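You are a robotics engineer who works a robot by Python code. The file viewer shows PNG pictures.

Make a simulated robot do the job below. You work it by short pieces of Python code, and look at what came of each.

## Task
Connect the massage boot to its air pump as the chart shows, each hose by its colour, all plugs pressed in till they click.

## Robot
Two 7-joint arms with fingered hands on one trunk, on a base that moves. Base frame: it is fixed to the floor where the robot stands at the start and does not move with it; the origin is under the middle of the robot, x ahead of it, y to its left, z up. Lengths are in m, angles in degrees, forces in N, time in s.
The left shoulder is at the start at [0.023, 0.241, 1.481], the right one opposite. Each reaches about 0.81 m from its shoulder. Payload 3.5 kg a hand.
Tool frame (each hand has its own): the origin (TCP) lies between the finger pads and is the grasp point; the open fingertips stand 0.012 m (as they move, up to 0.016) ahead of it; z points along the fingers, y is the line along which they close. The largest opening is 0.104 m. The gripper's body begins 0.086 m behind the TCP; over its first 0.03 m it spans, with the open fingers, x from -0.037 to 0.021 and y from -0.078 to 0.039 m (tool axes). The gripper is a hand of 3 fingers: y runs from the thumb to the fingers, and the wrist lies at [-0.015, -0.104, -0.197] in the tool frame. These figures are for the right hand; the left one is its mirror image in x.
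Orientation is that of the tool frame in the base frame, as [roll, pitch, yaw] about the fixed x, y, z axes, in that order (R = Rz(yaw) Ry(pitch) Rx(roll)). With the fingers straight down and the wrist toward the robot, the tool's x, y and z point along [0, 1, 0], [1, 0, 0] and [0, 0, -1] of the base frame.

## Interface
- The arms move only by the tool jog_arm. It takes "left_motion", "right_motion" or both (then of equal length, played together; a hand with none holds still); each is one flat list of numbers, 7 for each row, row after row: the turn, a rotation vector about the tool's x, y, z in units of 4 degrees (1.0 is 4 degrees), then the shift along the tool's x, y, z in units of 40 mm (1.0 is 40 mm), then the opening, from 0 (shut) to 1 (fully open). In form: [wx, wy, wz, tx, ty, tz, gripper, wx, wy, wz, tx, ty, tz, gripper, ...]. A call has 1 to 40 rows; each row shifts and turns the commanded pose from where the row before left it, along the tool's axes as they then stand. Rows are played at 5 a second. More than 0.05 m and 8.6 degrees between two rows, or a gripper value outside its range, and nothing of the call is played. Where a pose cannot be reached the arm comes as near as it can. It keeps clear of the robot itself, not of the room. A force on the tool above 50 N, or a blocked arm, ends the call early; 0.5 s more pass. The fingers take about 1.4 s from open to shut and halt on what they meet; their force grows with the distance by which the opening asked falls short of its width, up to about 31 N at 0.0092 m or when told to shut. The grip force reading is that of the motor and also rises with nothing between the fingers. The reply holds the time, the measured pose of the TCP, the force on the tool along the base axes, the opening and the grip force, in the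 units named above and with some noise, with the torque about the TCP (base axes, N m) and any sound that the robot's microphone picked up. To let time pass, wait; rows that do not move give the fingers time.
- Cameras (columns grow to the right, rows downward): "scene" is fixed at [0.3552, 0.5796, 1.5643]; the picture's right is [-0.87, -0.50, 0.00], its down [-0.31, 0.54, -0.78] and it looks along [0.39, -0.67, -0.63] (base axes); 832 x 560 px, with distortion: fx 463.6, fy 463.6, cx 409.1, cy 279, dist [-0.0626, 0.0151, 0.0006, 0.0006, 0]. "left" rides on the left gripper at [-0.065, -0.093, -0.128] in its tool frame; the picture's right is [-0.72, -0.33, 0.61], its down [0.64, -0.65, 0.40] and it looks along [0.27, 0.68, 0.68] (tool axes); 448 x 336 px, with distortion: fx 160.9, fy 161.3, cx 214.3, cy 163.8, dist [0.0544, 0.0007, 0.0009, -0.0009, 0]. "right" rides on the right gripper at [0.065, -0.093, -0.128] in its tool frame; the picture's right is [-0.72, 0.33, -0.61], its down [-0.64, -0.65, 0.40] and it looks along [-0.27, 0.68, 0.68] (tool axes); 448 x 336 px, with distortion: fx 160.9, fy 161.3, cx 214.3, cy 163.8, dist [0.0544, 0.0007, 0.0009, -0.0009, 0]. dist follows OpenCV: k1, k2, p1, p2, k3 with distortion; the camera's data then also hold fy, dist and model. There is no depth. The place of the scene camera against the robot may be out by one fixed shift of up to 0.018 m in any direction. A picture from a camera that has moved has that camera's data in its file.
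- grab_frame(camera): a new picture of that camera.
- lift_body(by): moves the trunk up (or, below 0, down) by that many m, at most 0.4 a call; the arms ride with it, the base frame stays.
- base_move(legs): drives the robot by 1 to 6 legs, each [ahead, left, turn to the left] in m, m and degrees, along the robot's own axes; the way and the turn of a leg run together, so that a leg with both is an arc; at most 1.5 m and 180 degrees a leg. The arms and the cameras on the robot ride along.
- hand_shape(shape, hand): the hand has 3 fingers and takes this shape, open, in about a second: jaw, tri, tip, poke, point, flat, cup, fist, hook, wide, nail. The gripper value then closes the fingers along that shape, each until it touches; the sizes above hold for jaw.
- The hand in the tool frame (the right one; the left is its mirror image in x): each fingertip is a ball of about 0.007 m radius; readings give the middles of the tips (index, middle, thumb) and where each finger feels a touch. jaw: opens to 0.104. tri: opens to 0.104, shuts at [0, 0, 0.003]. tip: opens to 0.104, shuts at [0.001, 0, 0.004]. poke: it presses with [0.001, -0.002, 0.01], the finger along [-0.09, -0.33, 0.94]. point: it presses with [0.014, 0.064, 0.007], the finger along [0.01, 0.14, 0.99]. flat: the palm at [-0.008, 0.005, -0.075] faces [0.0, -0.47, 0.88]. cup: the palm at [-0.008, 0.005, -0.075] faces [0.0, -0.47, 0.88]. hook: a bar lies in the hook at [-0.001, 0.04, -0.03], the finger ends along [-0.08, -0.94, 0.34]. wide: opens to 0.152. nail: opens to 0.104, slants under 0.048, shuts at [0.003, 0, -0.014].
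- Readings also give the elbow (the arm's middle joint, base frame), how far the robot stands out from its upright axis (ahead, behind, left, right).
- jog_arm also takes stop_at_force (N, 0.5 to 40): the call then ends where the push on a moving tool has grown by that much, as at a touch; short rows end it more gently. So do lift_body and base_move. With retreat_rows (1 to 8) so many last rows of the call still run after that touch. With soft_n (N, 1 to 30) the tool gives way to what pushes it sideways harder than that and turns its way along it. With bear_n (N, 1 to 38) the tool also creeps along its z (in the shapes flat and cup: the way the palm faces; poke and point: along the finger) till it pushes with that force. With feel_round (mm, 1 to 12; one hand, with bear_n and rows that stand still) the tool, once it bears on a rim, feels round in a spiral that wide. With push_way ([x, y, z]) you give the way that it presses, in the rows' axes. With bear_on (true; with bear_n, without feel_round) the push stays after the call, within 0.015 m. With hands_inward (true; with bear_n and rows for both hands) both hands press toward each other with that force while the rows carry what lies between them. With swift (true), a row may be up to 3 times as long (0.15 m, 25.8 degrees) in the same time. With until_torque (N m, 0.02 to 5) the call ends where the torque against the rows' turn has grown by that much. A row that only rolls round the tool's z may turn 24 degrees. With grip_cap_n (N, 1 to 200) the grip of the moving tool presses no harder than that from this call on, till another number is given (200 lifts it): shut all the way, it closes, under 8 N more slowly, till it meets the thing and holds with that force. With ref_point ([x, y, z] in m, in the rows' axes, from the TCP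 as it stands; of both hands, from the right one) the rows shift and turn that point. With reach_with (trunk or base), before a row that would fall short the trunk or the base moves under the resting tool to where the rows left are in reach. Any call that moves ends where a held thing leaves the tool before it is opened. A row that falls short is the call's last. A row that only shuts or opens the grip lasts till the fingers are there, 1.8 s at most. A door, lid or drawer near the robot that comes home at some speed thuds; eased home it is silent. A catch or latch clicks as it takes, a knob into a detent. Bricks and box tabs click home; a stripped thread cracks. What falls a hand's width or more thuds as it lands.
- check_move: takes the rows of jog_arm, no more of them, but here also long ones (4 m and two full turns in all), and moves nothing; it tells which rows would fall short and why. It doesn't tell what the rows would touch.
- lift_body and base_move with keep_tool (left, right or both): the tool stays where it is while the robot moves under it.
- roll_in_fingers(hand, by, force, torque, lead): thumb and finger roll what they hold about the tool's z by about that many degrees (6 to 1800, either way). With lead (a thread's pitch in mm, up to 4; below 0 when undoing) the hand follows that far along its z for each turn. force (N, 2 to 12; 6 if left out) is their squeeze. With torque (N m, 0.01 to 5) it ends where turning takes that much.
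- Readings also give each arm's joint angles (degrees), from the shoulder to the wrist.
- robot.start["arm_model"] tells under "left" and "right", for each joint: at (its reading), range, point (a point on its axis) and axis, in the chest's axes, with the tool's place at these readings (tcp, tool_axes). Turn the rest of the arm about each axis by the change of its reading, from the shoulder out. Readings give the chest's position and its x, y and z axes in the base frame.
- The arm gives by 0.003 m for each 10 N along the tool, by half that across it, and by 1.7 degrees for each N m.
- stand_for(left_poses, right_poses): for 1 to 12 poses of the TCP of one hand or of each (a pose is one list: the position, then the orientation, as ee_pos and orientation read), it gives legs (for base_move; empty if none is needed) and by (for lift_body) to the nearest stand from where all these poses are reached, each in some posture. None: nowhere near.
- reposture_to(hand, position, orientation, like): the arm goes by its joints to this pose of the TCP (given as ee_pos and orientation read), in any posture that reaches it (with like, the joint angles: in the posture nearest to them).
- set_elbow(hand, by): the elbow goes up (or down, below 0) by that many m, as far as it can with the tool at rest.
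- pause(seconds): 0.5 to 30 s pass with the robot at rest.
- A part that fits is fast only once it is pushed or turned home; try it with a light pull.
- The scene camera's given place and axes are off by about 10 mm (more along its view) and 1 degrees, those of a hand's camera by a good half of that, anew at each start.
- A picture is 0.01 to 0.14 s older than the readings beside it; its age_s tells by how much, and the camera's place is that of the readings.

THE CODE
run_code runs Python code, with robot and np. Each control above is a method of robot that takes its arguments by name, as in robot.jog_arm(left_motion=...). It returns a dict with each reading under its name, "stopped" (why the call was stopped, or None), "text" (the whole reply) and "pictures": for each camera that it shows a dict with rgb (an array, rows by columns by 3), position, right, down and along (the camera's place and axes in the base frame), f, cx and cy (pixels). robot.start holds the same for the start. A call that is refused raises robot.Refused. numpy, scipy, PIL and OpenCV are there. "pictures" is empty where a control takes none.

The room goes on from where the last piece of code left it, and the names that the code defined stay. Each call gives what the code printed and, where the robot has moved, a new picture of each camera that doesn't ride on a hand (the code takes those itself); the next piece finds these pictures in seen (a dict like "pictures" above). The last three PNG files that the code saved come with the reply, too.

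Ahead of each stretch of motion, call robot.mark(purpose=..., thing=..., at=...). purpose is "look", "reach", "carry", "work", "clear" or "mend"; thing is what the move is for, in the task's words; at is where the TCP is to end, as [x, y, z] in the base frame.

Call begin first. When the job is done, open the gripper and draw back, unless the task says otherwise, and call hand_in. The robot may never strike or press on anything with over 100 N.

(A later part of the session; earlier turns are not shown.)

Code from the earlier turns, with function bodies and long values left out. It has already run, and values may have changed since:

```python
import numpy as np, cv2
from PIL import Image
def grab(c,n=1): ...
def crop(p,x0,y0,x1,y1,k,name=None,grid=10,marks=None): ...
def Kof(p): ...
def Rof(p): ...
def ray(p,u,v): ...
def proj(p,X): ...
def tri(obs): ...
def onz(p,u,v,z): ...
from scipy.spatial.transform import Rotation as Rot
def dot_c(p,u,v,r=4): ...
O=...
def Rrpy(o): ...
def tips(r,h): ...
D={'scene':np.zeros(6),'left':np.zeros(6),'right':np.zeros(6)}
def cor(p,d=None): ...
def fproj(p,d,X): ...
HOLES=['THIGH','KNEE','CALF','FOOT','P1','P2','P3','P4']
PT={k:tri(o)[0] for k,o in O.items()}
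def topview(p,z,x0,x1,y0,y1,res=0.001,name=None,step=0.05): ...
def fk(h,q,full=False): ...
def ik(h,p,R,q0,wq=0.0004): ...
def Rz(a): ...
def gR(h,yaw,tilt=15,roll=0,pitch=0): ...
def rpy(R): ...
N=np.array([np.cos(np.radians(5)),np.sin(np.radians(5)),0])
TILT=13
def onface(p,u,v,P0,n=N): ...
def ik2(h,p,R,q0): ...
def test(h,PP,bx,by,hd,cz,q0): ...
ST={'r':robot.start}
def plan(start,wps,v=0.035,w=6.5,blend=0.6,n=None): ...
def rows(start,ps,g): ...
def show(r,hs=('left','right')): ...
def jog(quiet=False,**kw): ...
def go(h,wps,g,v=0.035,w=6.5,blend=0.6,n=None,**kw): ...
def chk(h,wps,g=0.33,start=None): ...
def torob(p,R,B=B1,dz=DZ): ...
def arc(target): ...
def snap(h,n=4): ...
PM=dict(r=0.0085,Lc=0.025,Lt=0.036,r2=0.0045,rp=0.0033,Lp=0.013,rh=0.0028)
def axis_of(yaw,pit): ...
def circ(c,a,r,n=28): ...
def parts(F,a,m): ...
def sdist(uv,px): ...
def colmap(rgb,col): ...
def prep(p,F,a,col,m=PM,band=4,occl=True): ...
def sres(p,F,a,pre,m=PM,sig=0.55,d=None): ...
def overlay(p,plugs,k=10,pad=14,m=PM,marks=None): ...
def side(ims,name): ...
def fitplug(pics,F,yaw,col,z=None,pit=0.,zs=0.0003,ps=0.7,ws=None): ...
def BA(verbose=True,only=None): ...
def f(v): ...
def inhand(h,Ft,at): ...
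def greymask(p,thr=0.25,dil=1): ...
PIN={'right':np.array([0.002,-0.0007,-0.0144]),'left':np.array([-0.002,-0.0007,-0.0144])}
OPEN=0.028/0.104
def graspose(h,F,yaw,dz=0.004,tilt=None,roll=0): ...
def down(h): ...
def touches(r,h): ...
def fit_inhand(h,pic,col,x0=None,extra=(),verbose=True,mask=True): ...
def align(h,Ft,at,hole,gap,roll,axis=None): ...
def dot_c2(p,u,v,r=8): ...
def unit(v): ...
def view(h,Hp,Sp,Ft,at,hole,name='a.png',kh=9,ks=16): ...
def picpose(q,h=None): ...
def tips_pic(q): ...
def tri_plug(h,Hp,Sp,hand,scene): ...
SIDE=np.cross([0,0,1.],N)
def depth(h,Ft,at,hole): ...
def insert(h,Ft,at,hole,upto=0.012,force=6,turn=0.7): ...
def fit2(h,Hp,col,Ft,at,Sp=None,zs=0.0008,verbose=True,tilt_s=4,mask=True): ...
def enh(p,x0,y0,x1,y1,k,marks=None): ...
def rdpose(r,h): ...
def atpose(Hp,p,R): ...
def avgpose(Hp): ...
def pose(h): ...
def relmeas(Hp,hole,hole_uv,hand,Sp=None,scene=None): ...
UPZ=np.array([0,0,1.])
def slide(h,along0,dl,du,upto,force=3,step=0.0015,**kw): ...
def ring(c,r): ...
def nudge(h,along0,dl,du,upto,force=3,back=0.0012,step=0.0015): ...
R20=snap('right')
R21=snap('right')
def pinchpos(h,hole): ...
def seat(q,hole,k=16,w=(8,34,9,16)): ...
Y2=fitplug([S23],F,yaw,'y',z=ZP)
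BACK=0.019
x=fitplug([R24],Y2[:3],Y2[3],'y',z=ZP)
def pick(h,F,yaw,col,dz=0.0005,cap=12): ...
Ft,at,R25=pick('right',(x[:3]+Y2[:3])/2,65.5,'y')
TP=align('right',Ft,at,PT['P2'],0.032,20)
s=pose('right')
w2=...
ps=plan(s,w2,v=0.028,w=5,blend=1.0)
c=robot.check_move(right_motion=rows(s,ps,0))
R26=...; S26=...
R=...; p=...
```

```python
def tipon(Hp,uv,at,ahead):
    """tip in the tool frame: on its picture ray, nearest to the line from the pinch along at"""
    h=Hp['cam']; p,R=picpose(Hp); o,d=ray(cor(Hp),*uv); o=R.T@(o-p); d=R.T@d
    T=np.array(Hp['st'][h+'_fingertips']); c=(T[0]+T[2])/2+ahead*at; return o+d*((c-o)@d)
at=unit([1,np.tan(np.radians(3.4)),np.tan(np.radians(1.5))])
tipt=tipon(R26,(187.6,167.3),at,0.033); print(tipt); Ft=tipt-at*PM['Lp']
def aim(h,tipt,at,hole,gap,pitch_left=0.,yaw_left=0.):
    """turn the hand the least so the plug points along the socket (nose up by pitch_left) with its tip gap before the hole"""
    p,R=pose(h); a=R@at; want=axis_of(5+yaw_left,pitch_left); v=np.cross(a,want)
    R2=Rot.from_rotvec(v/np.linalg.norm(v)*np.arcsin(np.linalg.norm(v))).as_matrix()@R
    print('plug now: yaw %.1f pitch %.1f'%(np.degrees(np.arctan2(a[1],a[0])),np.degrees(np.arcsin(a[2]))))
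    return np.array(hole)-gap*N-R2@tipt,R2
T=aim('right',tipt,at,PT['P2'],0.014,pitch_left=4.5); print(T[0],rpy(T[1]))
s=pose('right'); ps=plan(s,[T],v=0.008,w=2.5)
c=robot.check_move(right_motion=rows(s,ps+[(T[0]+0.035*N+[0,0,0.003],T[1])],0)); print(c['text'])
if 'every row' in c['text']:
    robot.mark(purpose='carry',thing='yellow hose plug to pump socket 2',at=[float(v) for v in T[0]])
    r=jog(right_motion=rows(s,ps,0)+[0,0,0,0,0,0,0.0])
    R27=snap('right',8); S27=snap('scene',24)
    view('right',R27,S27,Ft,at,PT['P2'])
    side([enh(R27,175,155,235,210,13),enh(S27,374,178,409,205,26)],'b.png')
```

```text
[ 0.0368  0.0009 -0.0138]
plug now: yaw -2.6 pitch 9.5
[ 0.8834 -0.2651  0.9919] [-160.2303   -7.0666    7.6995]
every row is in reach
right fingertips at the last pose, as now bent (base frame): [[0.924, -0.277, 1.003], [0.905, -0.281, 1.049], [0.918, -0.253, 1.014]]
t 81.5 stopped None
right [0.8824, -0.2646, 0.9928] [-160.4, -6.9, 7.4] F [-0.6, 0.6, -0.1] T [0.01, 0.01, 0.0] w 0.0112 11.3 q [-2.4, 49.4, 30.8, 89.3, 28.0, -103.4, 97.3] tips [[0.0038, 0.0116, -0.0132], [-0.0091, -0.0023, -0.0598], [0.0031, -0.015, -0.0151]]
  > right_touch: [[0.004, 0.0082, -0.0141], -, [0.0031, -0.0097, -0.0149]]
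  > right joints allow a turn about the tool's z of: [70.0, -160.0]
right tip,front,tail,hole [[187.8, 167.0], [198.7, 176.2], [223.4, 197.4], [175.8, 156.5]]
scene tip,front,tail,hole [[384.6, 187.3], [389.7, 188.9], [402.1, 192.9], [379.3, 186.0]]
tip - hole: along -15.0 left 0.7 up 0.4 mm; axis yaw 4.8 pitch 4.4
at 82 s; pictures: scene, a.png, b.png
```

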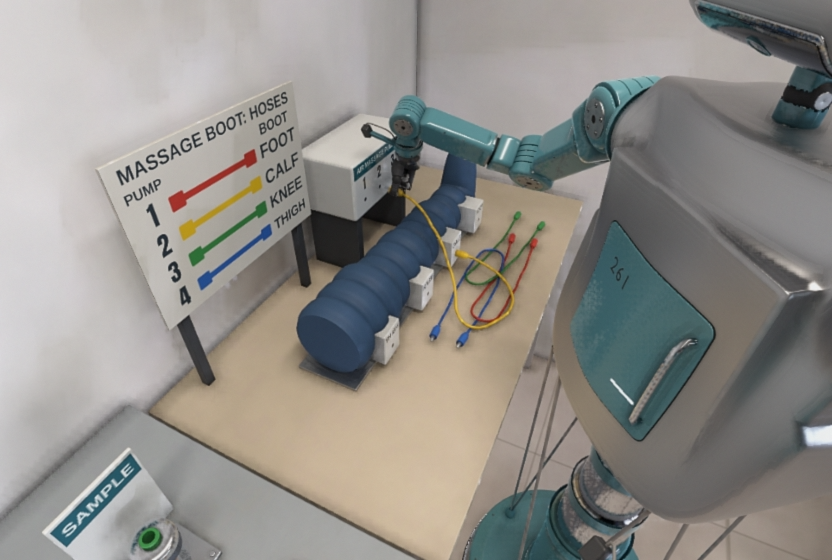

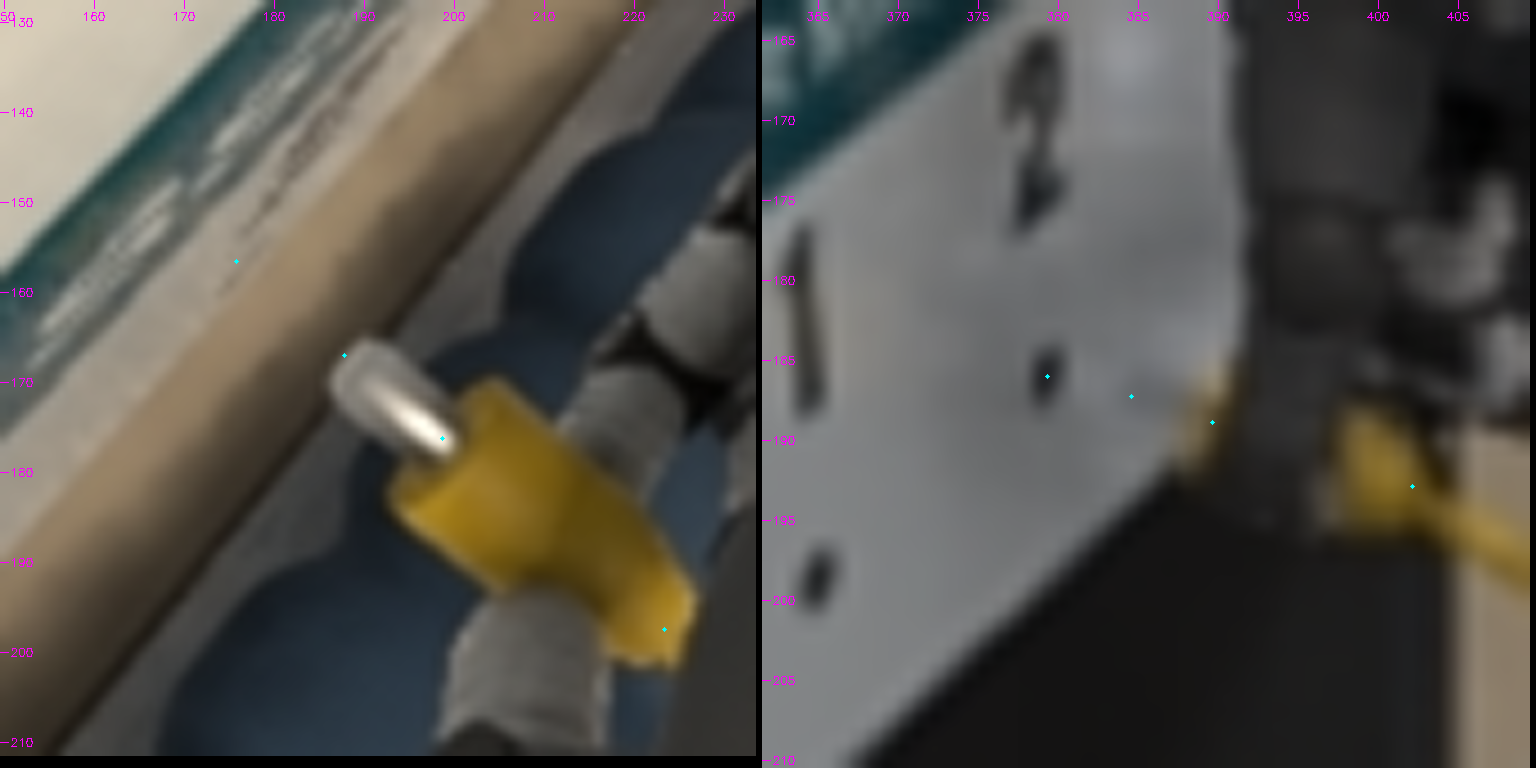

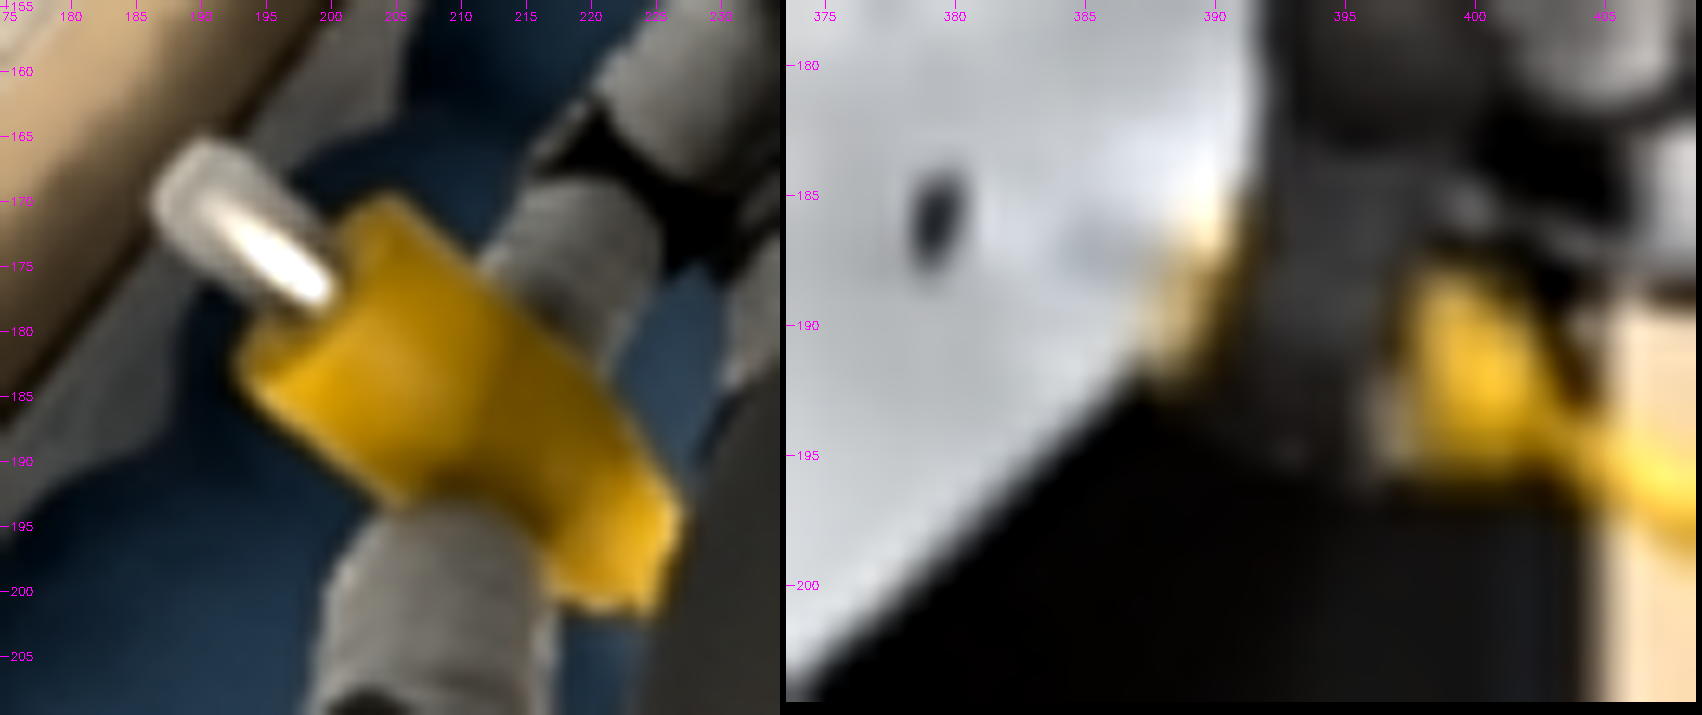

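```python
def ratio(a,b,x0,y0,x1,y1,k,marks=None,gain=600):
    q=dict(a); r_=a['rgb'].mean(2)/(b['rgb'].mean(2)+1); m=np.median(r_[y0:y1,x0:x1]); q['rgb']=np.repeat((128+(r_/m-1)*gain)[...,None],3,2)
    return crop(q,x0,y0,x1,y1,k,grid=5,marks=marks)
line=fproj(S27,D['scene'],np.array([PT['P2']-N*d for d in (0,0.005,0.01,0.015,0.02,0.025)]))
q=dict(R27); g_=R27['rgb'].mean(2); q['rgb']=np.repeat(((g_-np.median(g_[150:164,170:180]))*6+150)[...,None],3,2)
side([crop(q,166,146,186,168,28,grid=5,marks=[fproj(R27,D['right'],PT['P2'])]),ratio(S27,S26,376,180,392,194,44,marks=line)],'a.png')
p,R,out=relmeas(R27,PT['P2'],None,[(187.7,167.0),(199,177),(224.5,198.5)],S27,[(384.3,186.8),(389.3,188.6),(402,193.2)])
```

```text
along,left,up [-14.7973   0.9153   1.9374] tool [ 0.0371  0.0002 -0.0152] [array([ 0.1, -0. ]), array([-0.2, -0. ])]
along,left,up [-29.3989   1.3182   0.9902] tool [ 0.0225 -0.001  -0.0156] [array([ 0.2, -0.1]), array([-0.6,  0. ])]
along,left,up [-64.3364   0.9148  -2.6035] tool [-0.0126 -0.0023 -0.0159] [array([ 0.4, -0.2]), array([-0.9,  0.1])]
pinch [-48.2498   1.635   -2.4581]
at 82 s; pictures: a.png
```

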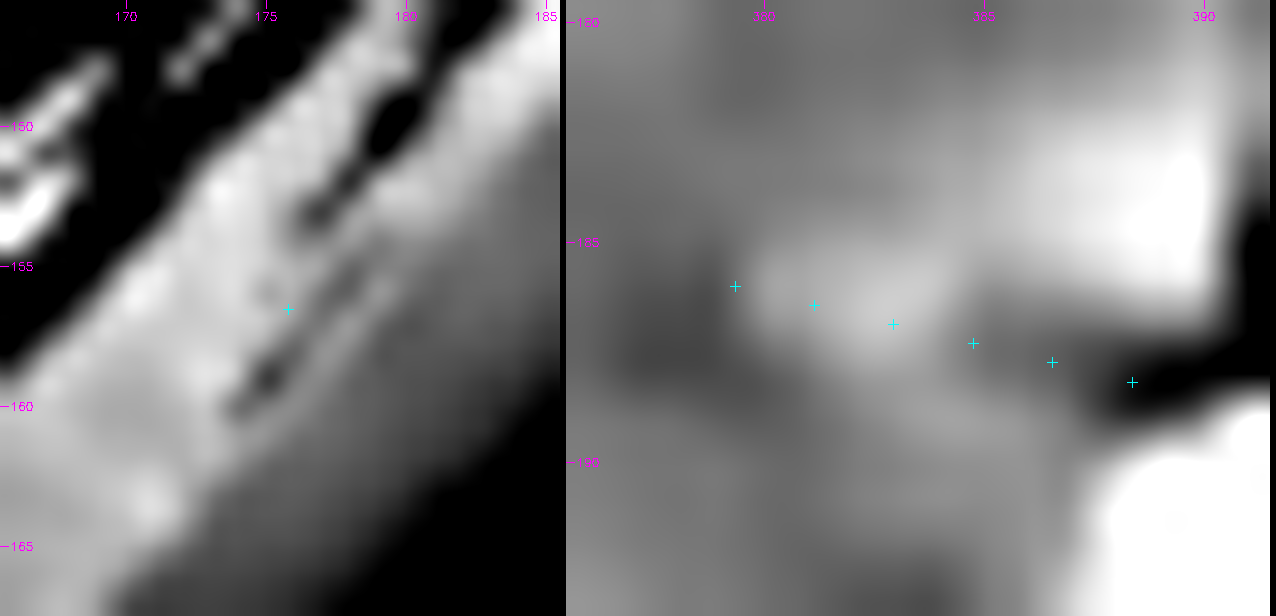

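```python
robot.mark(purpose='work',thing='yellow hose plug into pump socket 2',at=[0.912,-0.263,0.994])
r=slide('right',-0.0155,-0.0007,-0.0011,0.007,force=4.5)
R28=snap('right',4); S28=snap('scene',24)
print(pinchpos('right',PT['P2']))
view('right',R28,S28,Ft,at,PT['P2'])
side([enh(S28,374,178,409,205,26)],'b.png')
```

```text
t 84.3 stopped stopped in row 10 (right hand): the force on the tool changed by as much as was asked; the commanded pose now lies on the row's line, as far along as the tool got
right [0.8996, -0.2632, 0.9901] [-160.3, -7.0, 7.3] F [-2.0, -0.5, -1.1] T [0.03, -0.06, -0.02] w 0.0111 11.8 q [2.4, 50.9, 27.1, 83.7, 27.6, -101.4, 96.4] tips [[0.0038, 0.0116, -0.0132], [-0.0091, -0.0023, -0.0598], [0.0031, -0.015, -0.0151]]
  > right_touch: [[0.0038, 0.0073, -0.0141], -, [0.003, -0.009, -0.0146]]
  > right joints allow a turn about the tool's z of: [60.0, -150.0]
  > stopped in row 10 (right hand): the force on the tool changed by as much as was asked; the commanded pose now lies on the row's line, as far along as the tool got
tip now about: depth 2.7 mm, moved left -0.9 up -2.1
[-30.055    0.7611  -4.5242]
right tip,front,tail,hole [[188.0, 168.3], [198.8, 177.6], [223.4, 198.6], [190.9, 170.3]]
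scene tip,front,tail,hole [[378.3, 186.3], [383.3, 187.9], [395.6, 191.9], [379.3, 186.0]]
tip - hole: along 3.2 left -0.2 up -1.6 mm; axis yaw 4.6 pitch 4.5
at 84 s; pictures: scene, a.png, b.png
```

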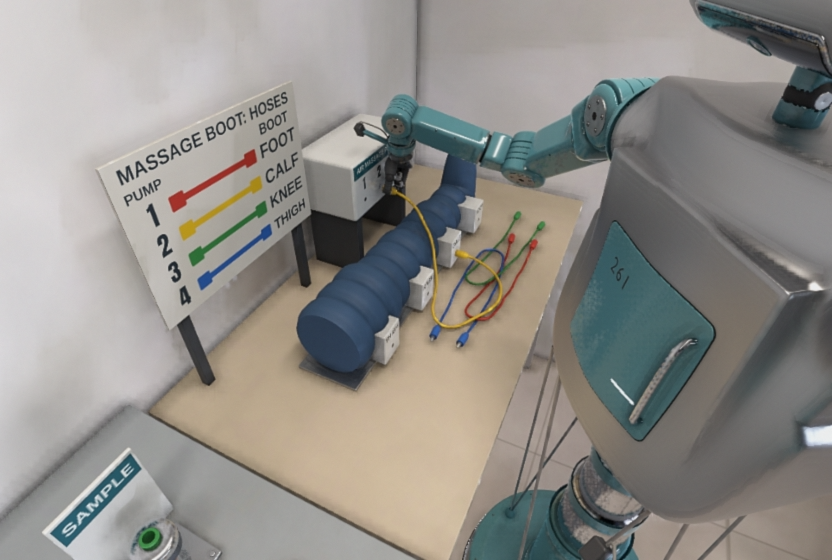

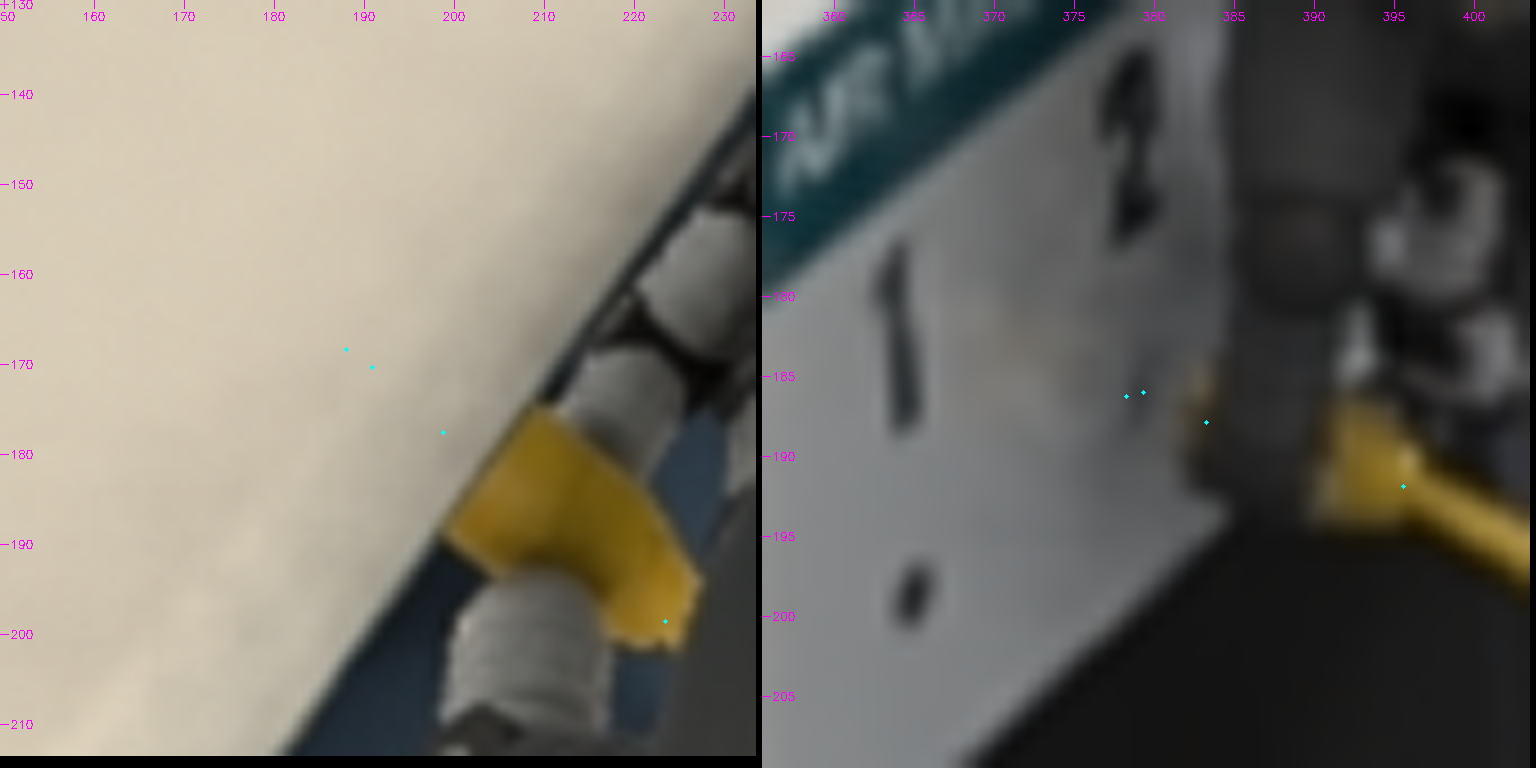

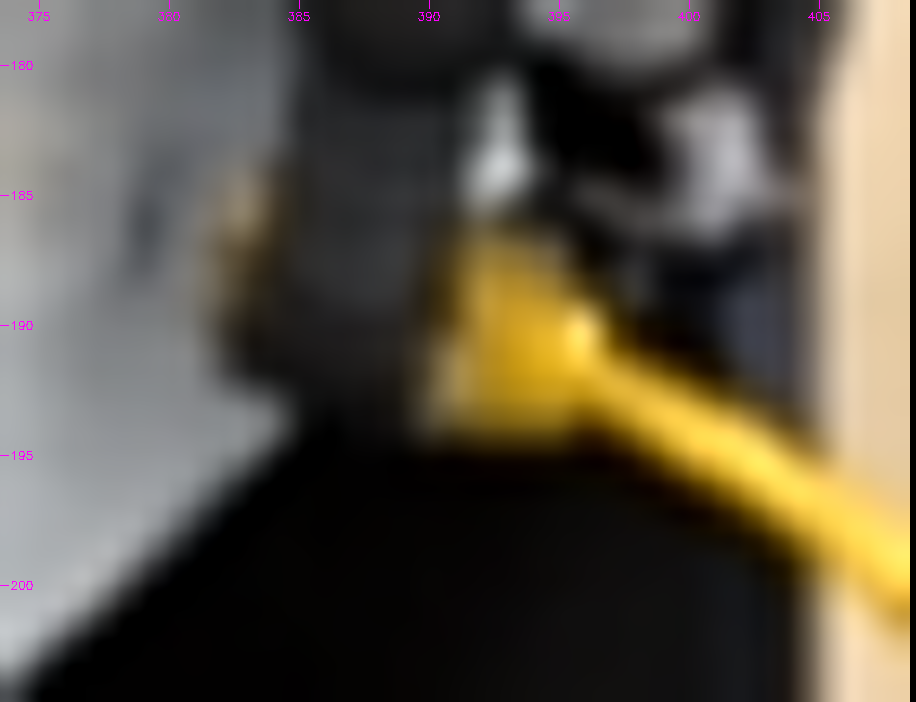

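```python
def level_push(h,fwd,du,dl=0,tiltback=0,n=4,force=12):
    s=pose(h); p,R=s; T=np.array(ST['r'][h+'_fingertips']); ct=(T[0]+T[2])/2; c=p+R@ct; ps=[]
    sx=1 if h=='right' else -1
    for i in range(1,n+1):
        f=i/n; R2=R@Rot.from_rotvec([0,sx*np.radians(tiltback)*f,0]).as_matrix()
        ps.append((c+f*(fwd*N+du*UPZ+dl*SIDE)-R2@ct,R2))
    return jog(**{h+'_motion':rows(s,ps,0.0)},stop_at_force=force)
def press(h,hole,total,cap=24,force=17,step=0.0016):
    s=pose(h); p,R=s; n=int(np.ceil(total/step))
    ps=[(p,R)]+[(p+N*total*(i+1)/n,R) for i in range(n)]
    r=jog(**{h+'_motion':rows(s,ps,0.0)},stop_at_force=force,grip_cap_n=cap); print('pinch',pinchpos(h,hole)); return r
p,R=pose('right'); print('z axis now',R[:,2],'after',(R@Rot.from_rotvec([0,np.radians(4),0]).as_matrix())[:,2])
r=level_push('right',0.006,0.003,0,4); print(pinchpos('right',PT['P2']))
R29=snap('right',4); S29=snap('scene',16)
side([seat(S29,PT['P2']),enh(R29,185,165,235,210,13)],'a.png')
```

```text
z axis now [ 0.0715  0.3484 -0.9346] after [ 0.14    0.3564 -0.9238]
t 85.5 stopped None
right [0.9053, -0.2637, 0.9928] [-160.0, -10.4, 6.0] F [-6.2, 0.4, -1.3] T [0.03, -0.06, -0.06] w 0.0111 11.9 q [1.3, 49.7, 28.9, 85.4, 26.5, -99.6, 97.9] tips [[0.0038, 0.0116, -0.0132], [-0.0091, -0.0023, -0.0598], [0.001, -0.0138, -0.0154]]
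  > right_touch: [[0.0042, 0.0079, -0.0142], -, [0.0021, -0.0096, -0.0153]]
  > right joints allow a turn about the tool's z of: [60.0, -150.0]
[-26.6577  -0.0558  -2.148 ]
at 86 s; pictures: scene, a.png
```

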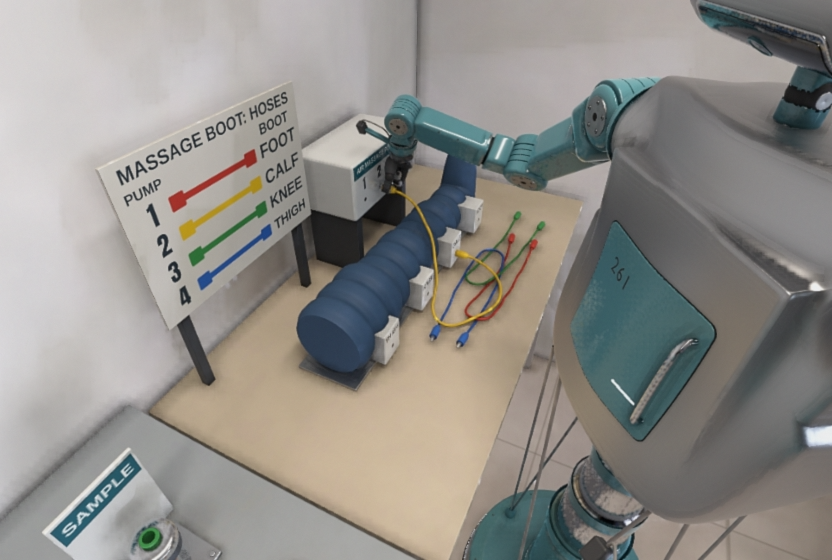

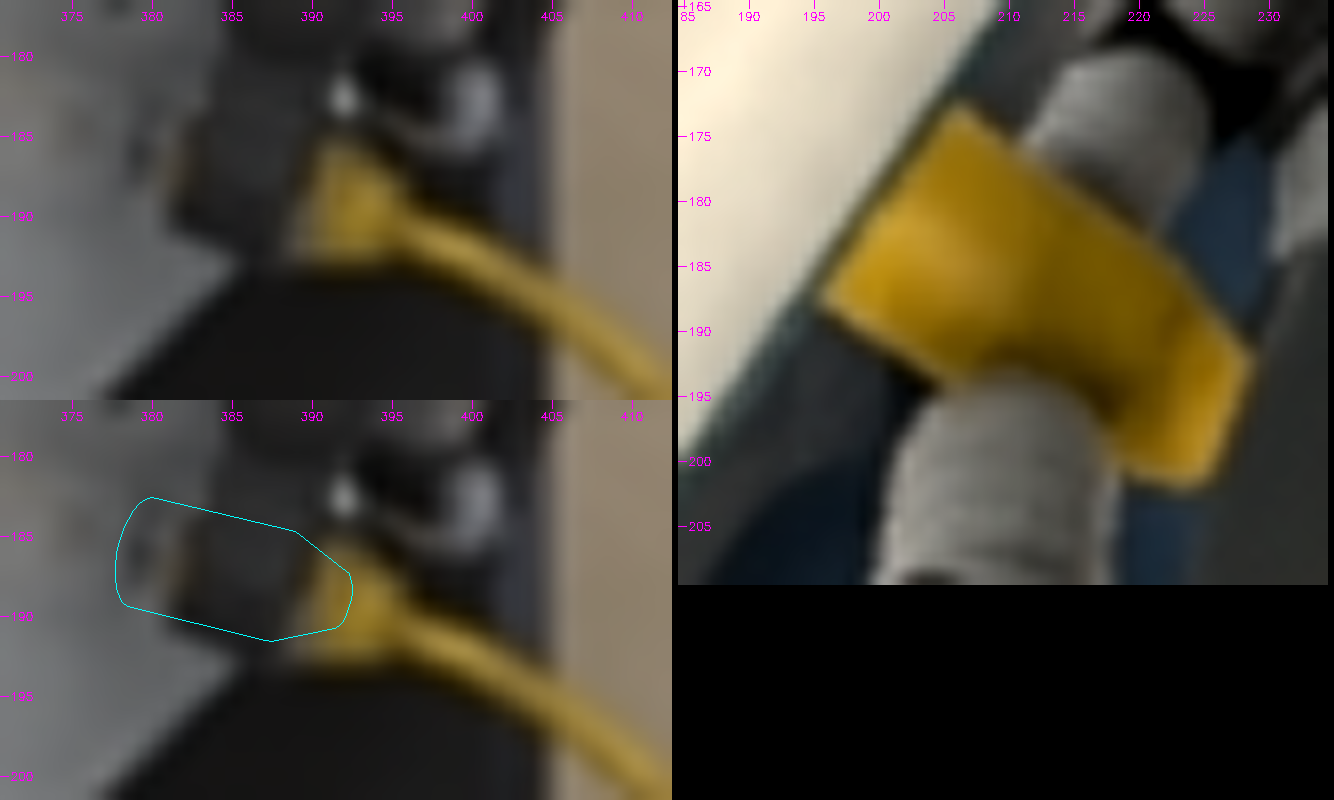

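```python
def press(h,hole,total,cap=24,force=14,step=0.0017,du=0.,dl=0.):
    s=pose(h); p,R=s; n=int(np.ceil(total/step))
    ps=[(p+du*UPZ+dl*SIDE,R)]+[(p+du*UPZ+dl*SIDE+N*total*(i+1)/n,R) for i in range(n)]
    r=jog(**{h+'_motion':rows(s,ps,0.0)},stop_at_force=force,grip_cap_n=cap); print('pinch',pinchpos(h,hole)); return r
r=press('right',PT['P2'],0.0155,du=0.0007)
R30=snap('right',4); S30=snap('scene',16)
side([seat(S30,PT['P2']),enh(R30,185,165,235,210,13)],'a.png')
```

```text
t 87.8 stopped stopped in row 9 (right hand): the force on the tool changed by as much as was asked; the commanded pose now lies on the row's line, as far along as the tool got
right [0.91, -0.2625, 0.9924] [-159.8, -10.6, 6.1] F [-7.7, -0.2, -0.7] T [-0.03, -0.13, -0.08] w 0.0099 24.0 q [2.1, 49.7, 28.4, 84.5, 26.3, -99.1, 97.8] tips [[0.0031, 0.0106, -0.0144], [-0.0091, -0.0023, -0.0598], [0.0014, -0.014, -0.0157]]
  > right_touch: [[0.0028, 0.0084, -0.0142], -, [0.0015, -0.0092, -0.0167]]
  > right joints allow a turn about the tool's z of: [60.0, -150.0]
  > stopped in row 9 (right hand): the force on the tool changed by as much as was asked; the commanded pose now lies on the row's line, as far along as the tool got
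pinch [-22.6587   0.9072  -1.2716]
at 88 s; pictures: scene, a.png
```

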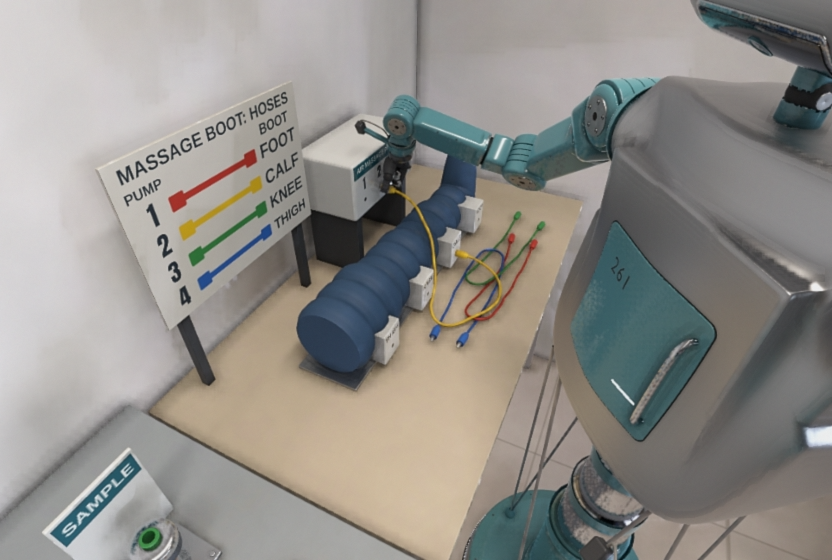

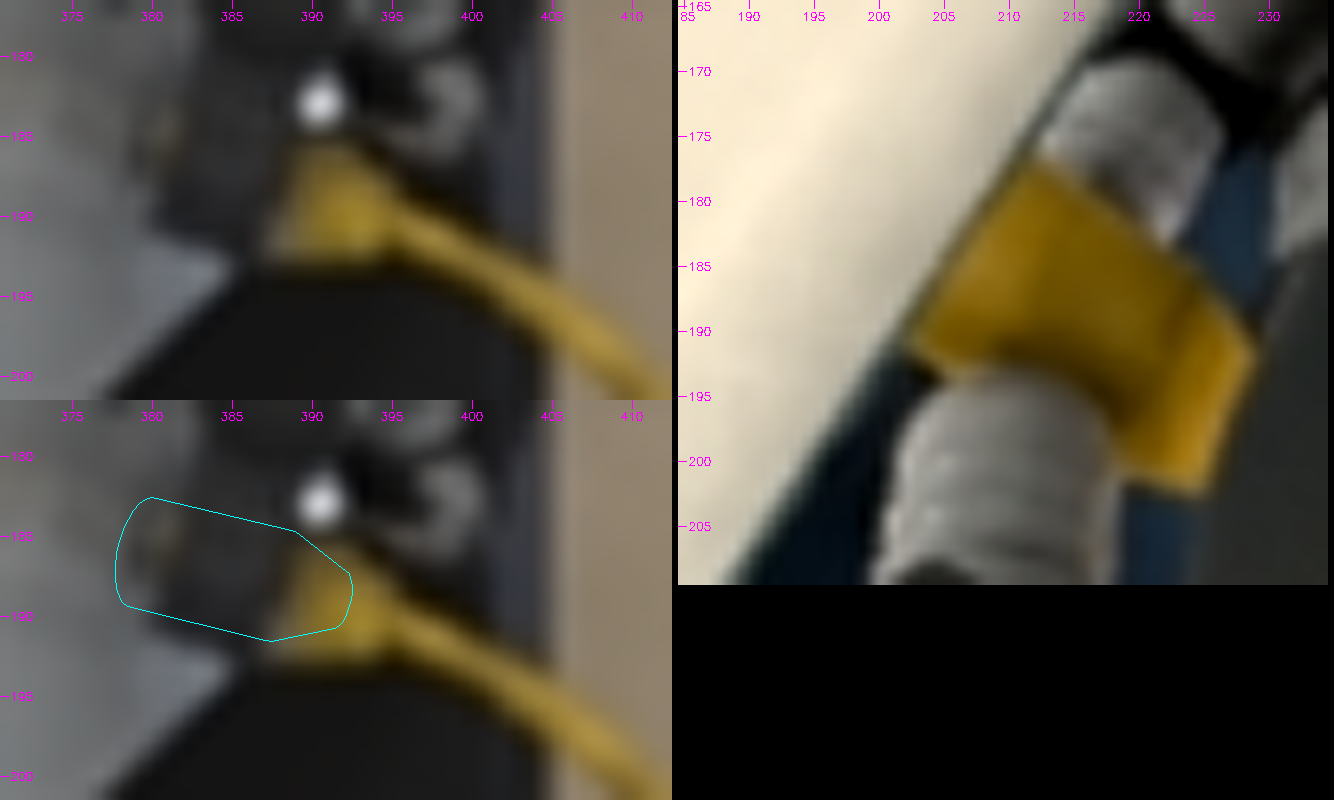

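```python
p,R=avgpose(R30); q=atpose(R30,p,R)
ims=[]
for dep in (8,):
    F=PT['P2']+N*(dep*1e-3-PM['Lp'])
    ims+=[overlay(q,[(F,N)],k=14,pad=4),overlay(S30,[(F,N)],k=20,pad=4)]
side(ims,'a.png')
p,R=avgpose(R21); q=atpose(R21,p,R); F=PT['CALF']+N*(0.0117-PM['Lp'])
p,R=avgpose(R20); q2=atpose(R20,p,R); F2=PT['CALF']+N*(0.0105-PM['Lp'])
side([overlay(q,[(F,N)],k=14,pad=4),overlay(q2,[(F2,N)],k=14,pad=4)],'b.png')
```

```text
at 88 s; pictures: a.png, b.png
```

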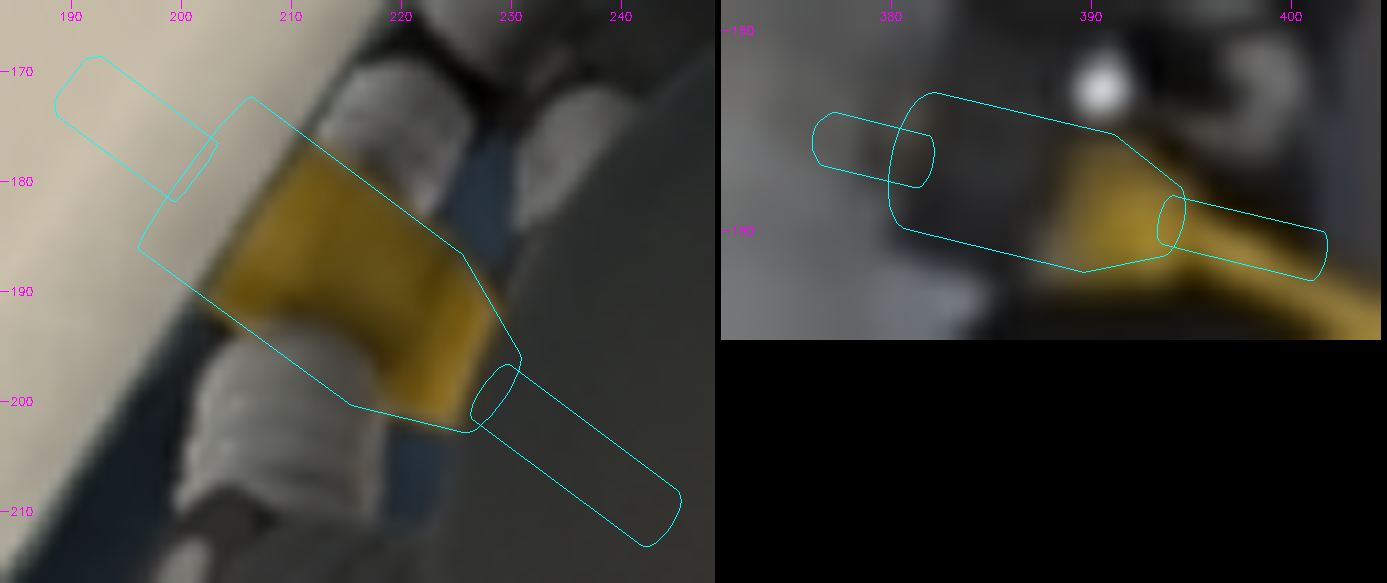

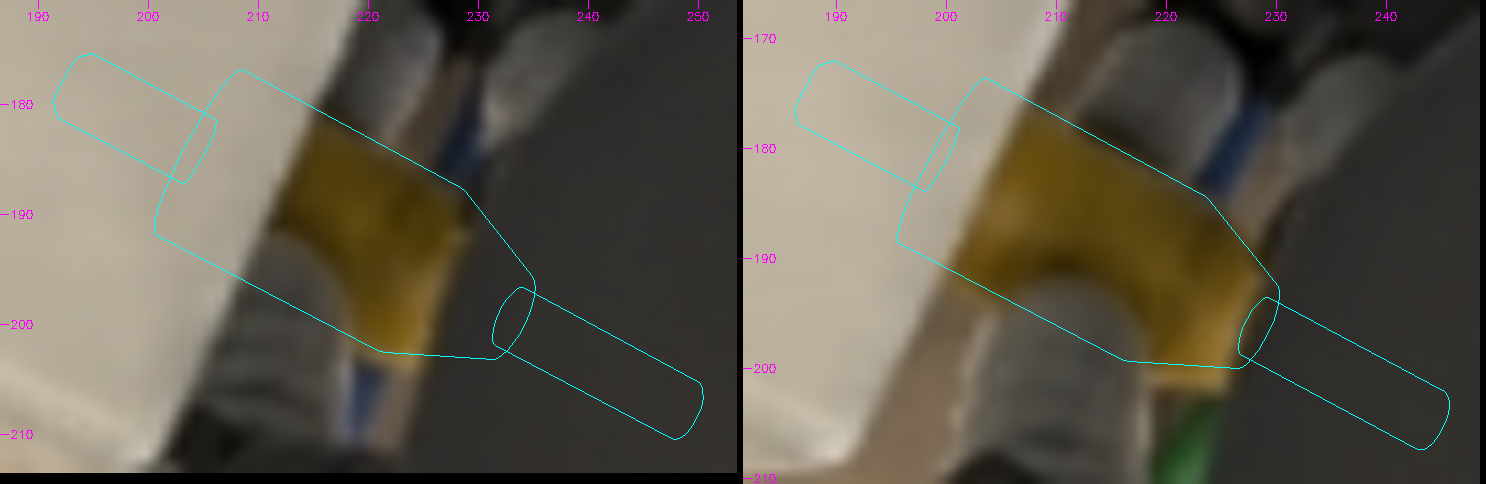

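```python
s=pose('right'); p,R=s
ps=[(p+0.001*UPZ+0.0015*N,R),(p+0.0012*UPZ+0.003*N,R)]+[(p+0.0012*UPZ+0.003*N,R)]*4
r=jog(right_motion=rows(s,ps,0.0)); print(pinchpos('right',PT['P2']))
R31=snap('right',4); S31=snap('scene',16)
p,R=avgpose(R31); q=atpose(R31,p,R); F=PT['P2']+N*(0.0085-PM['Lp'])
side([overlay(q,[(F,N)],k=14,pad=4),overlay(S31,[(F,N)],k=20,pad=4)],'a.png')
```

```text
t 89.1 stopped None
right [0.9099, -0.2622, 0.9935] [-159.8, -10.2, 5.9] F [-11.0, 0.7, -4.0] T [0.03, -0.15, -0.11] w 0.0094 23.9 q [2.7, 50.1, 28.0, 84.0, 26.4, -99.4, 97.6] tips [[0.0028, 0.0125, -0.0131], [-0.0091, -0.0023, -0.0598], [0.0012, -0.0137, -0.0162]]
  > left_mean force: [0.02, -0.18, -0.05]
  > right_mean force: [-11.5, -0.19, -2.88]
  > right_touch: [[0.0027, 0.009, -0.0145], -, [0.0007, -0.0089, -0.016]]
  > right joints allow a turn about the tool's z of: [60.0, -150.0]
[-23.0891  -0.4625  -1.0701]
at 89 s; pictures: scene, a.png
```

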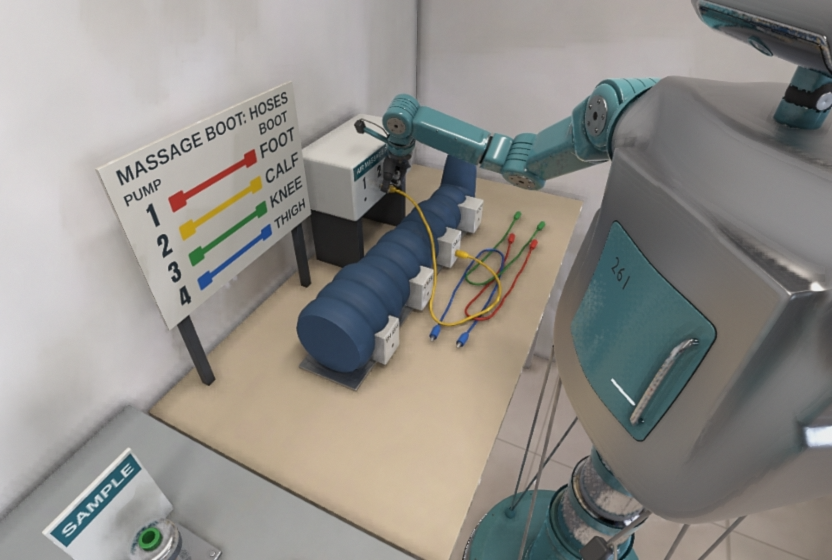

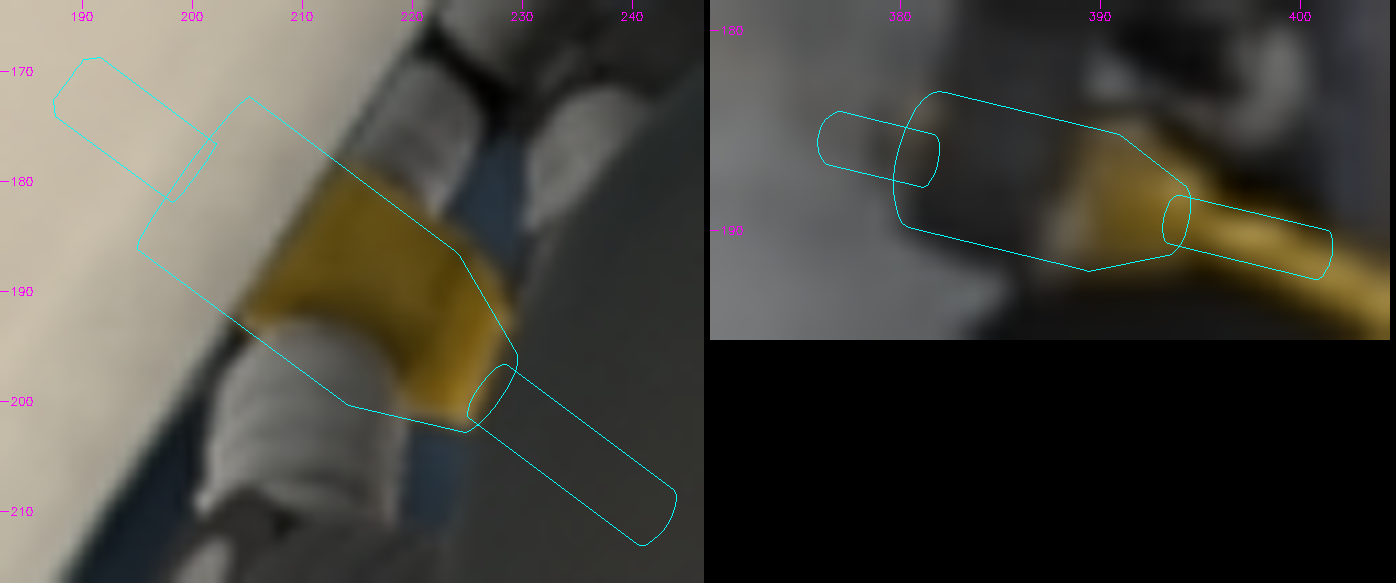

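```python
s=pose('right'); p,R=s; c=-0.0024*UPZ+0.0003*SIDE
ps=[(p+0.5*c,R),(p+c+0.001*N,R),(p+c+0.0025*N,R)]+[(p+c+0.0025*N,R)]*4
r=jog(right_motion=rows(s,ps,0.0)); print(pinchpos('right',PT['P2']))
R31=snap('right',4); S31=snap('scene',16)
p,R=avgpose(R31); q=atpose(R31,p,R); F=PT['P2']+N*(0.0085-PM['Lp'])
side([overlay(q,[(F,N)],k=14,pad=4),overlay(S31,[(F,N)],k=20,pad=4)],'a.png')
```

```text
t 90.6 stopped None
right [0.9109, -0.2623, 0.9913] [-160.1, -10.3, 6.1] F [-14.3, 1.8, 0.3] T [0.0, -0.19, -0.19] w 0.0094 24.2 q [3.0, 50.0, 27.6, 83.5, 26.2, -99.0, 97.7] tips [[0.0028, 0.0125, -0.0131], [-0.0091, -0.0023, -0.0598], [0.0, -0.0134, -0.0161]]
  > left_mean force: [-0.08, 0.2, 0.21]
  > right_mean force: [-14.76, 0.81, 0.99]
  > right_touch: [[0.0019, 0.0083, -0.0137], -, [0.0, -0.0089, -0.0168]]
  > right joints allow a turn about the tool's z of: [60.0, -150.0]
[-21.8044  -1.2217  -3.25  ]
at 91 s; pictures: scene, a.png
```

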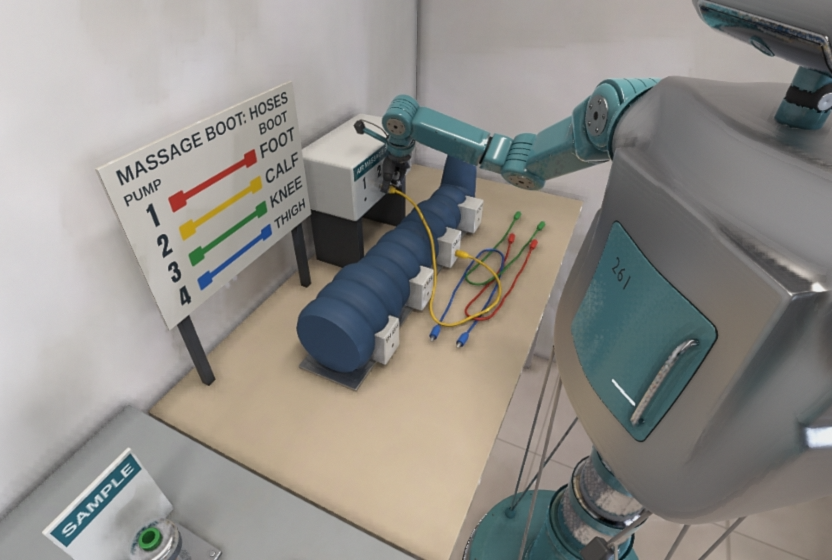

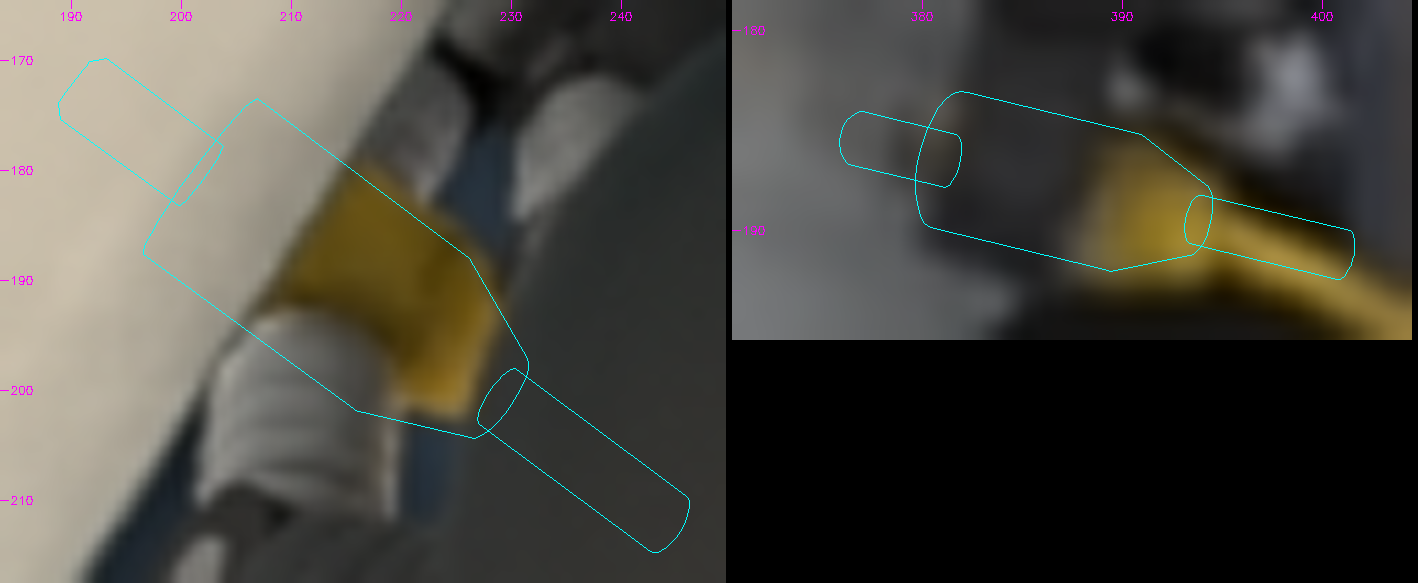

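```python
def moment(h,hole):
    r=ST['r']; F=np.array(r.get(h+'_mean force',r[h+'_contact_force'])); T=np.array(r[h+'_ft_torque']); p=pose(h)[0]
    M=T+np.cross(p-(hole+0.004*N),F); print('push %.1f side %.1f up %.1f | moment about pin: pitch %.3f yaw %.3f'%(-F@N,F@SIDE,F[2],M@SIDE,M[2])); return F,M
def shove(h,hole,fwd,dl=0,du=0,dyaw=0,n=3,hold=3,**kw):
    s=pose(h); p,R=s; T=np.array(ST['r'][h+'_fingertips']); ct=(T[0]+T[2])/2; c=p+R@ct; ps=[]
    for i in range(1,n+1):
        f=i/n; f2=min(1,i/min(n,3)); R2=Rz(dyaw*f2)@R
        ps.append((c+f*fwd*N+f2*(du*UPZ+dl*SIDE)-R2@ct,R2))
    r=jog(**{h+'_motion':rows(s,ps+[ps[-1]]*hold,0.0)},**kw); print('pinch',pinchpos(h,hole)); moment(h,hole); return r
moment('right',PT['P2'])
r=shove('right',PT['P2'],0.004,dl=0.0015,du=0.0012,dyaw=-5,n=4)
R32=snap('right',4); S32=snap('scene',16)
p,R=avgpose(R32); q=atpose(R32,p,R); F=PT['P2']
side([overlay(q,[(F,N)],k=14,pad=4),overlay(S32,[(F,N)],k=20,pad=4)],'a.png')
```

```text
push 14.6 side 2.1 up 1.0 | moment about pin: pitch 0.086 yaw -0.193
t 92.1 stopped None
right [0.9135, -0.2605, 0.9921] [-160.0, -10.6, 0.9] F [-19.6, -1.9, -0.7] T [0.01, -0.22, -0.17] w 0.0094 23.8 q [5.5, 49.4, 26.2, 82.6, 24.0, -100.6, 102.1] tips [[0.0028, 0.0125, -0.0131], [-0.0091, -0.0023, -0.0598], [-0.0013, -0.0132, -0.0161]]
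  > left_mean force: [-0.17, 0.12, -0.37]
  > right_mean force: [-19.64, -1.89, -1.3]
  > right_touch: [[0.0028, 0.0092, -0.0138], -, [-0.0006, -0.0083, -0.0169]]
  > right joints allow a turn about the tool's z of: [60.0, -150.0]
pinch [-21.1025   0.9503  -3.0341]
push 19.7 side -0.2 up -1.3 | moment about pin: pitch 0.081 yaw -0.058
at 92 s; pictures: scene, a.png
```

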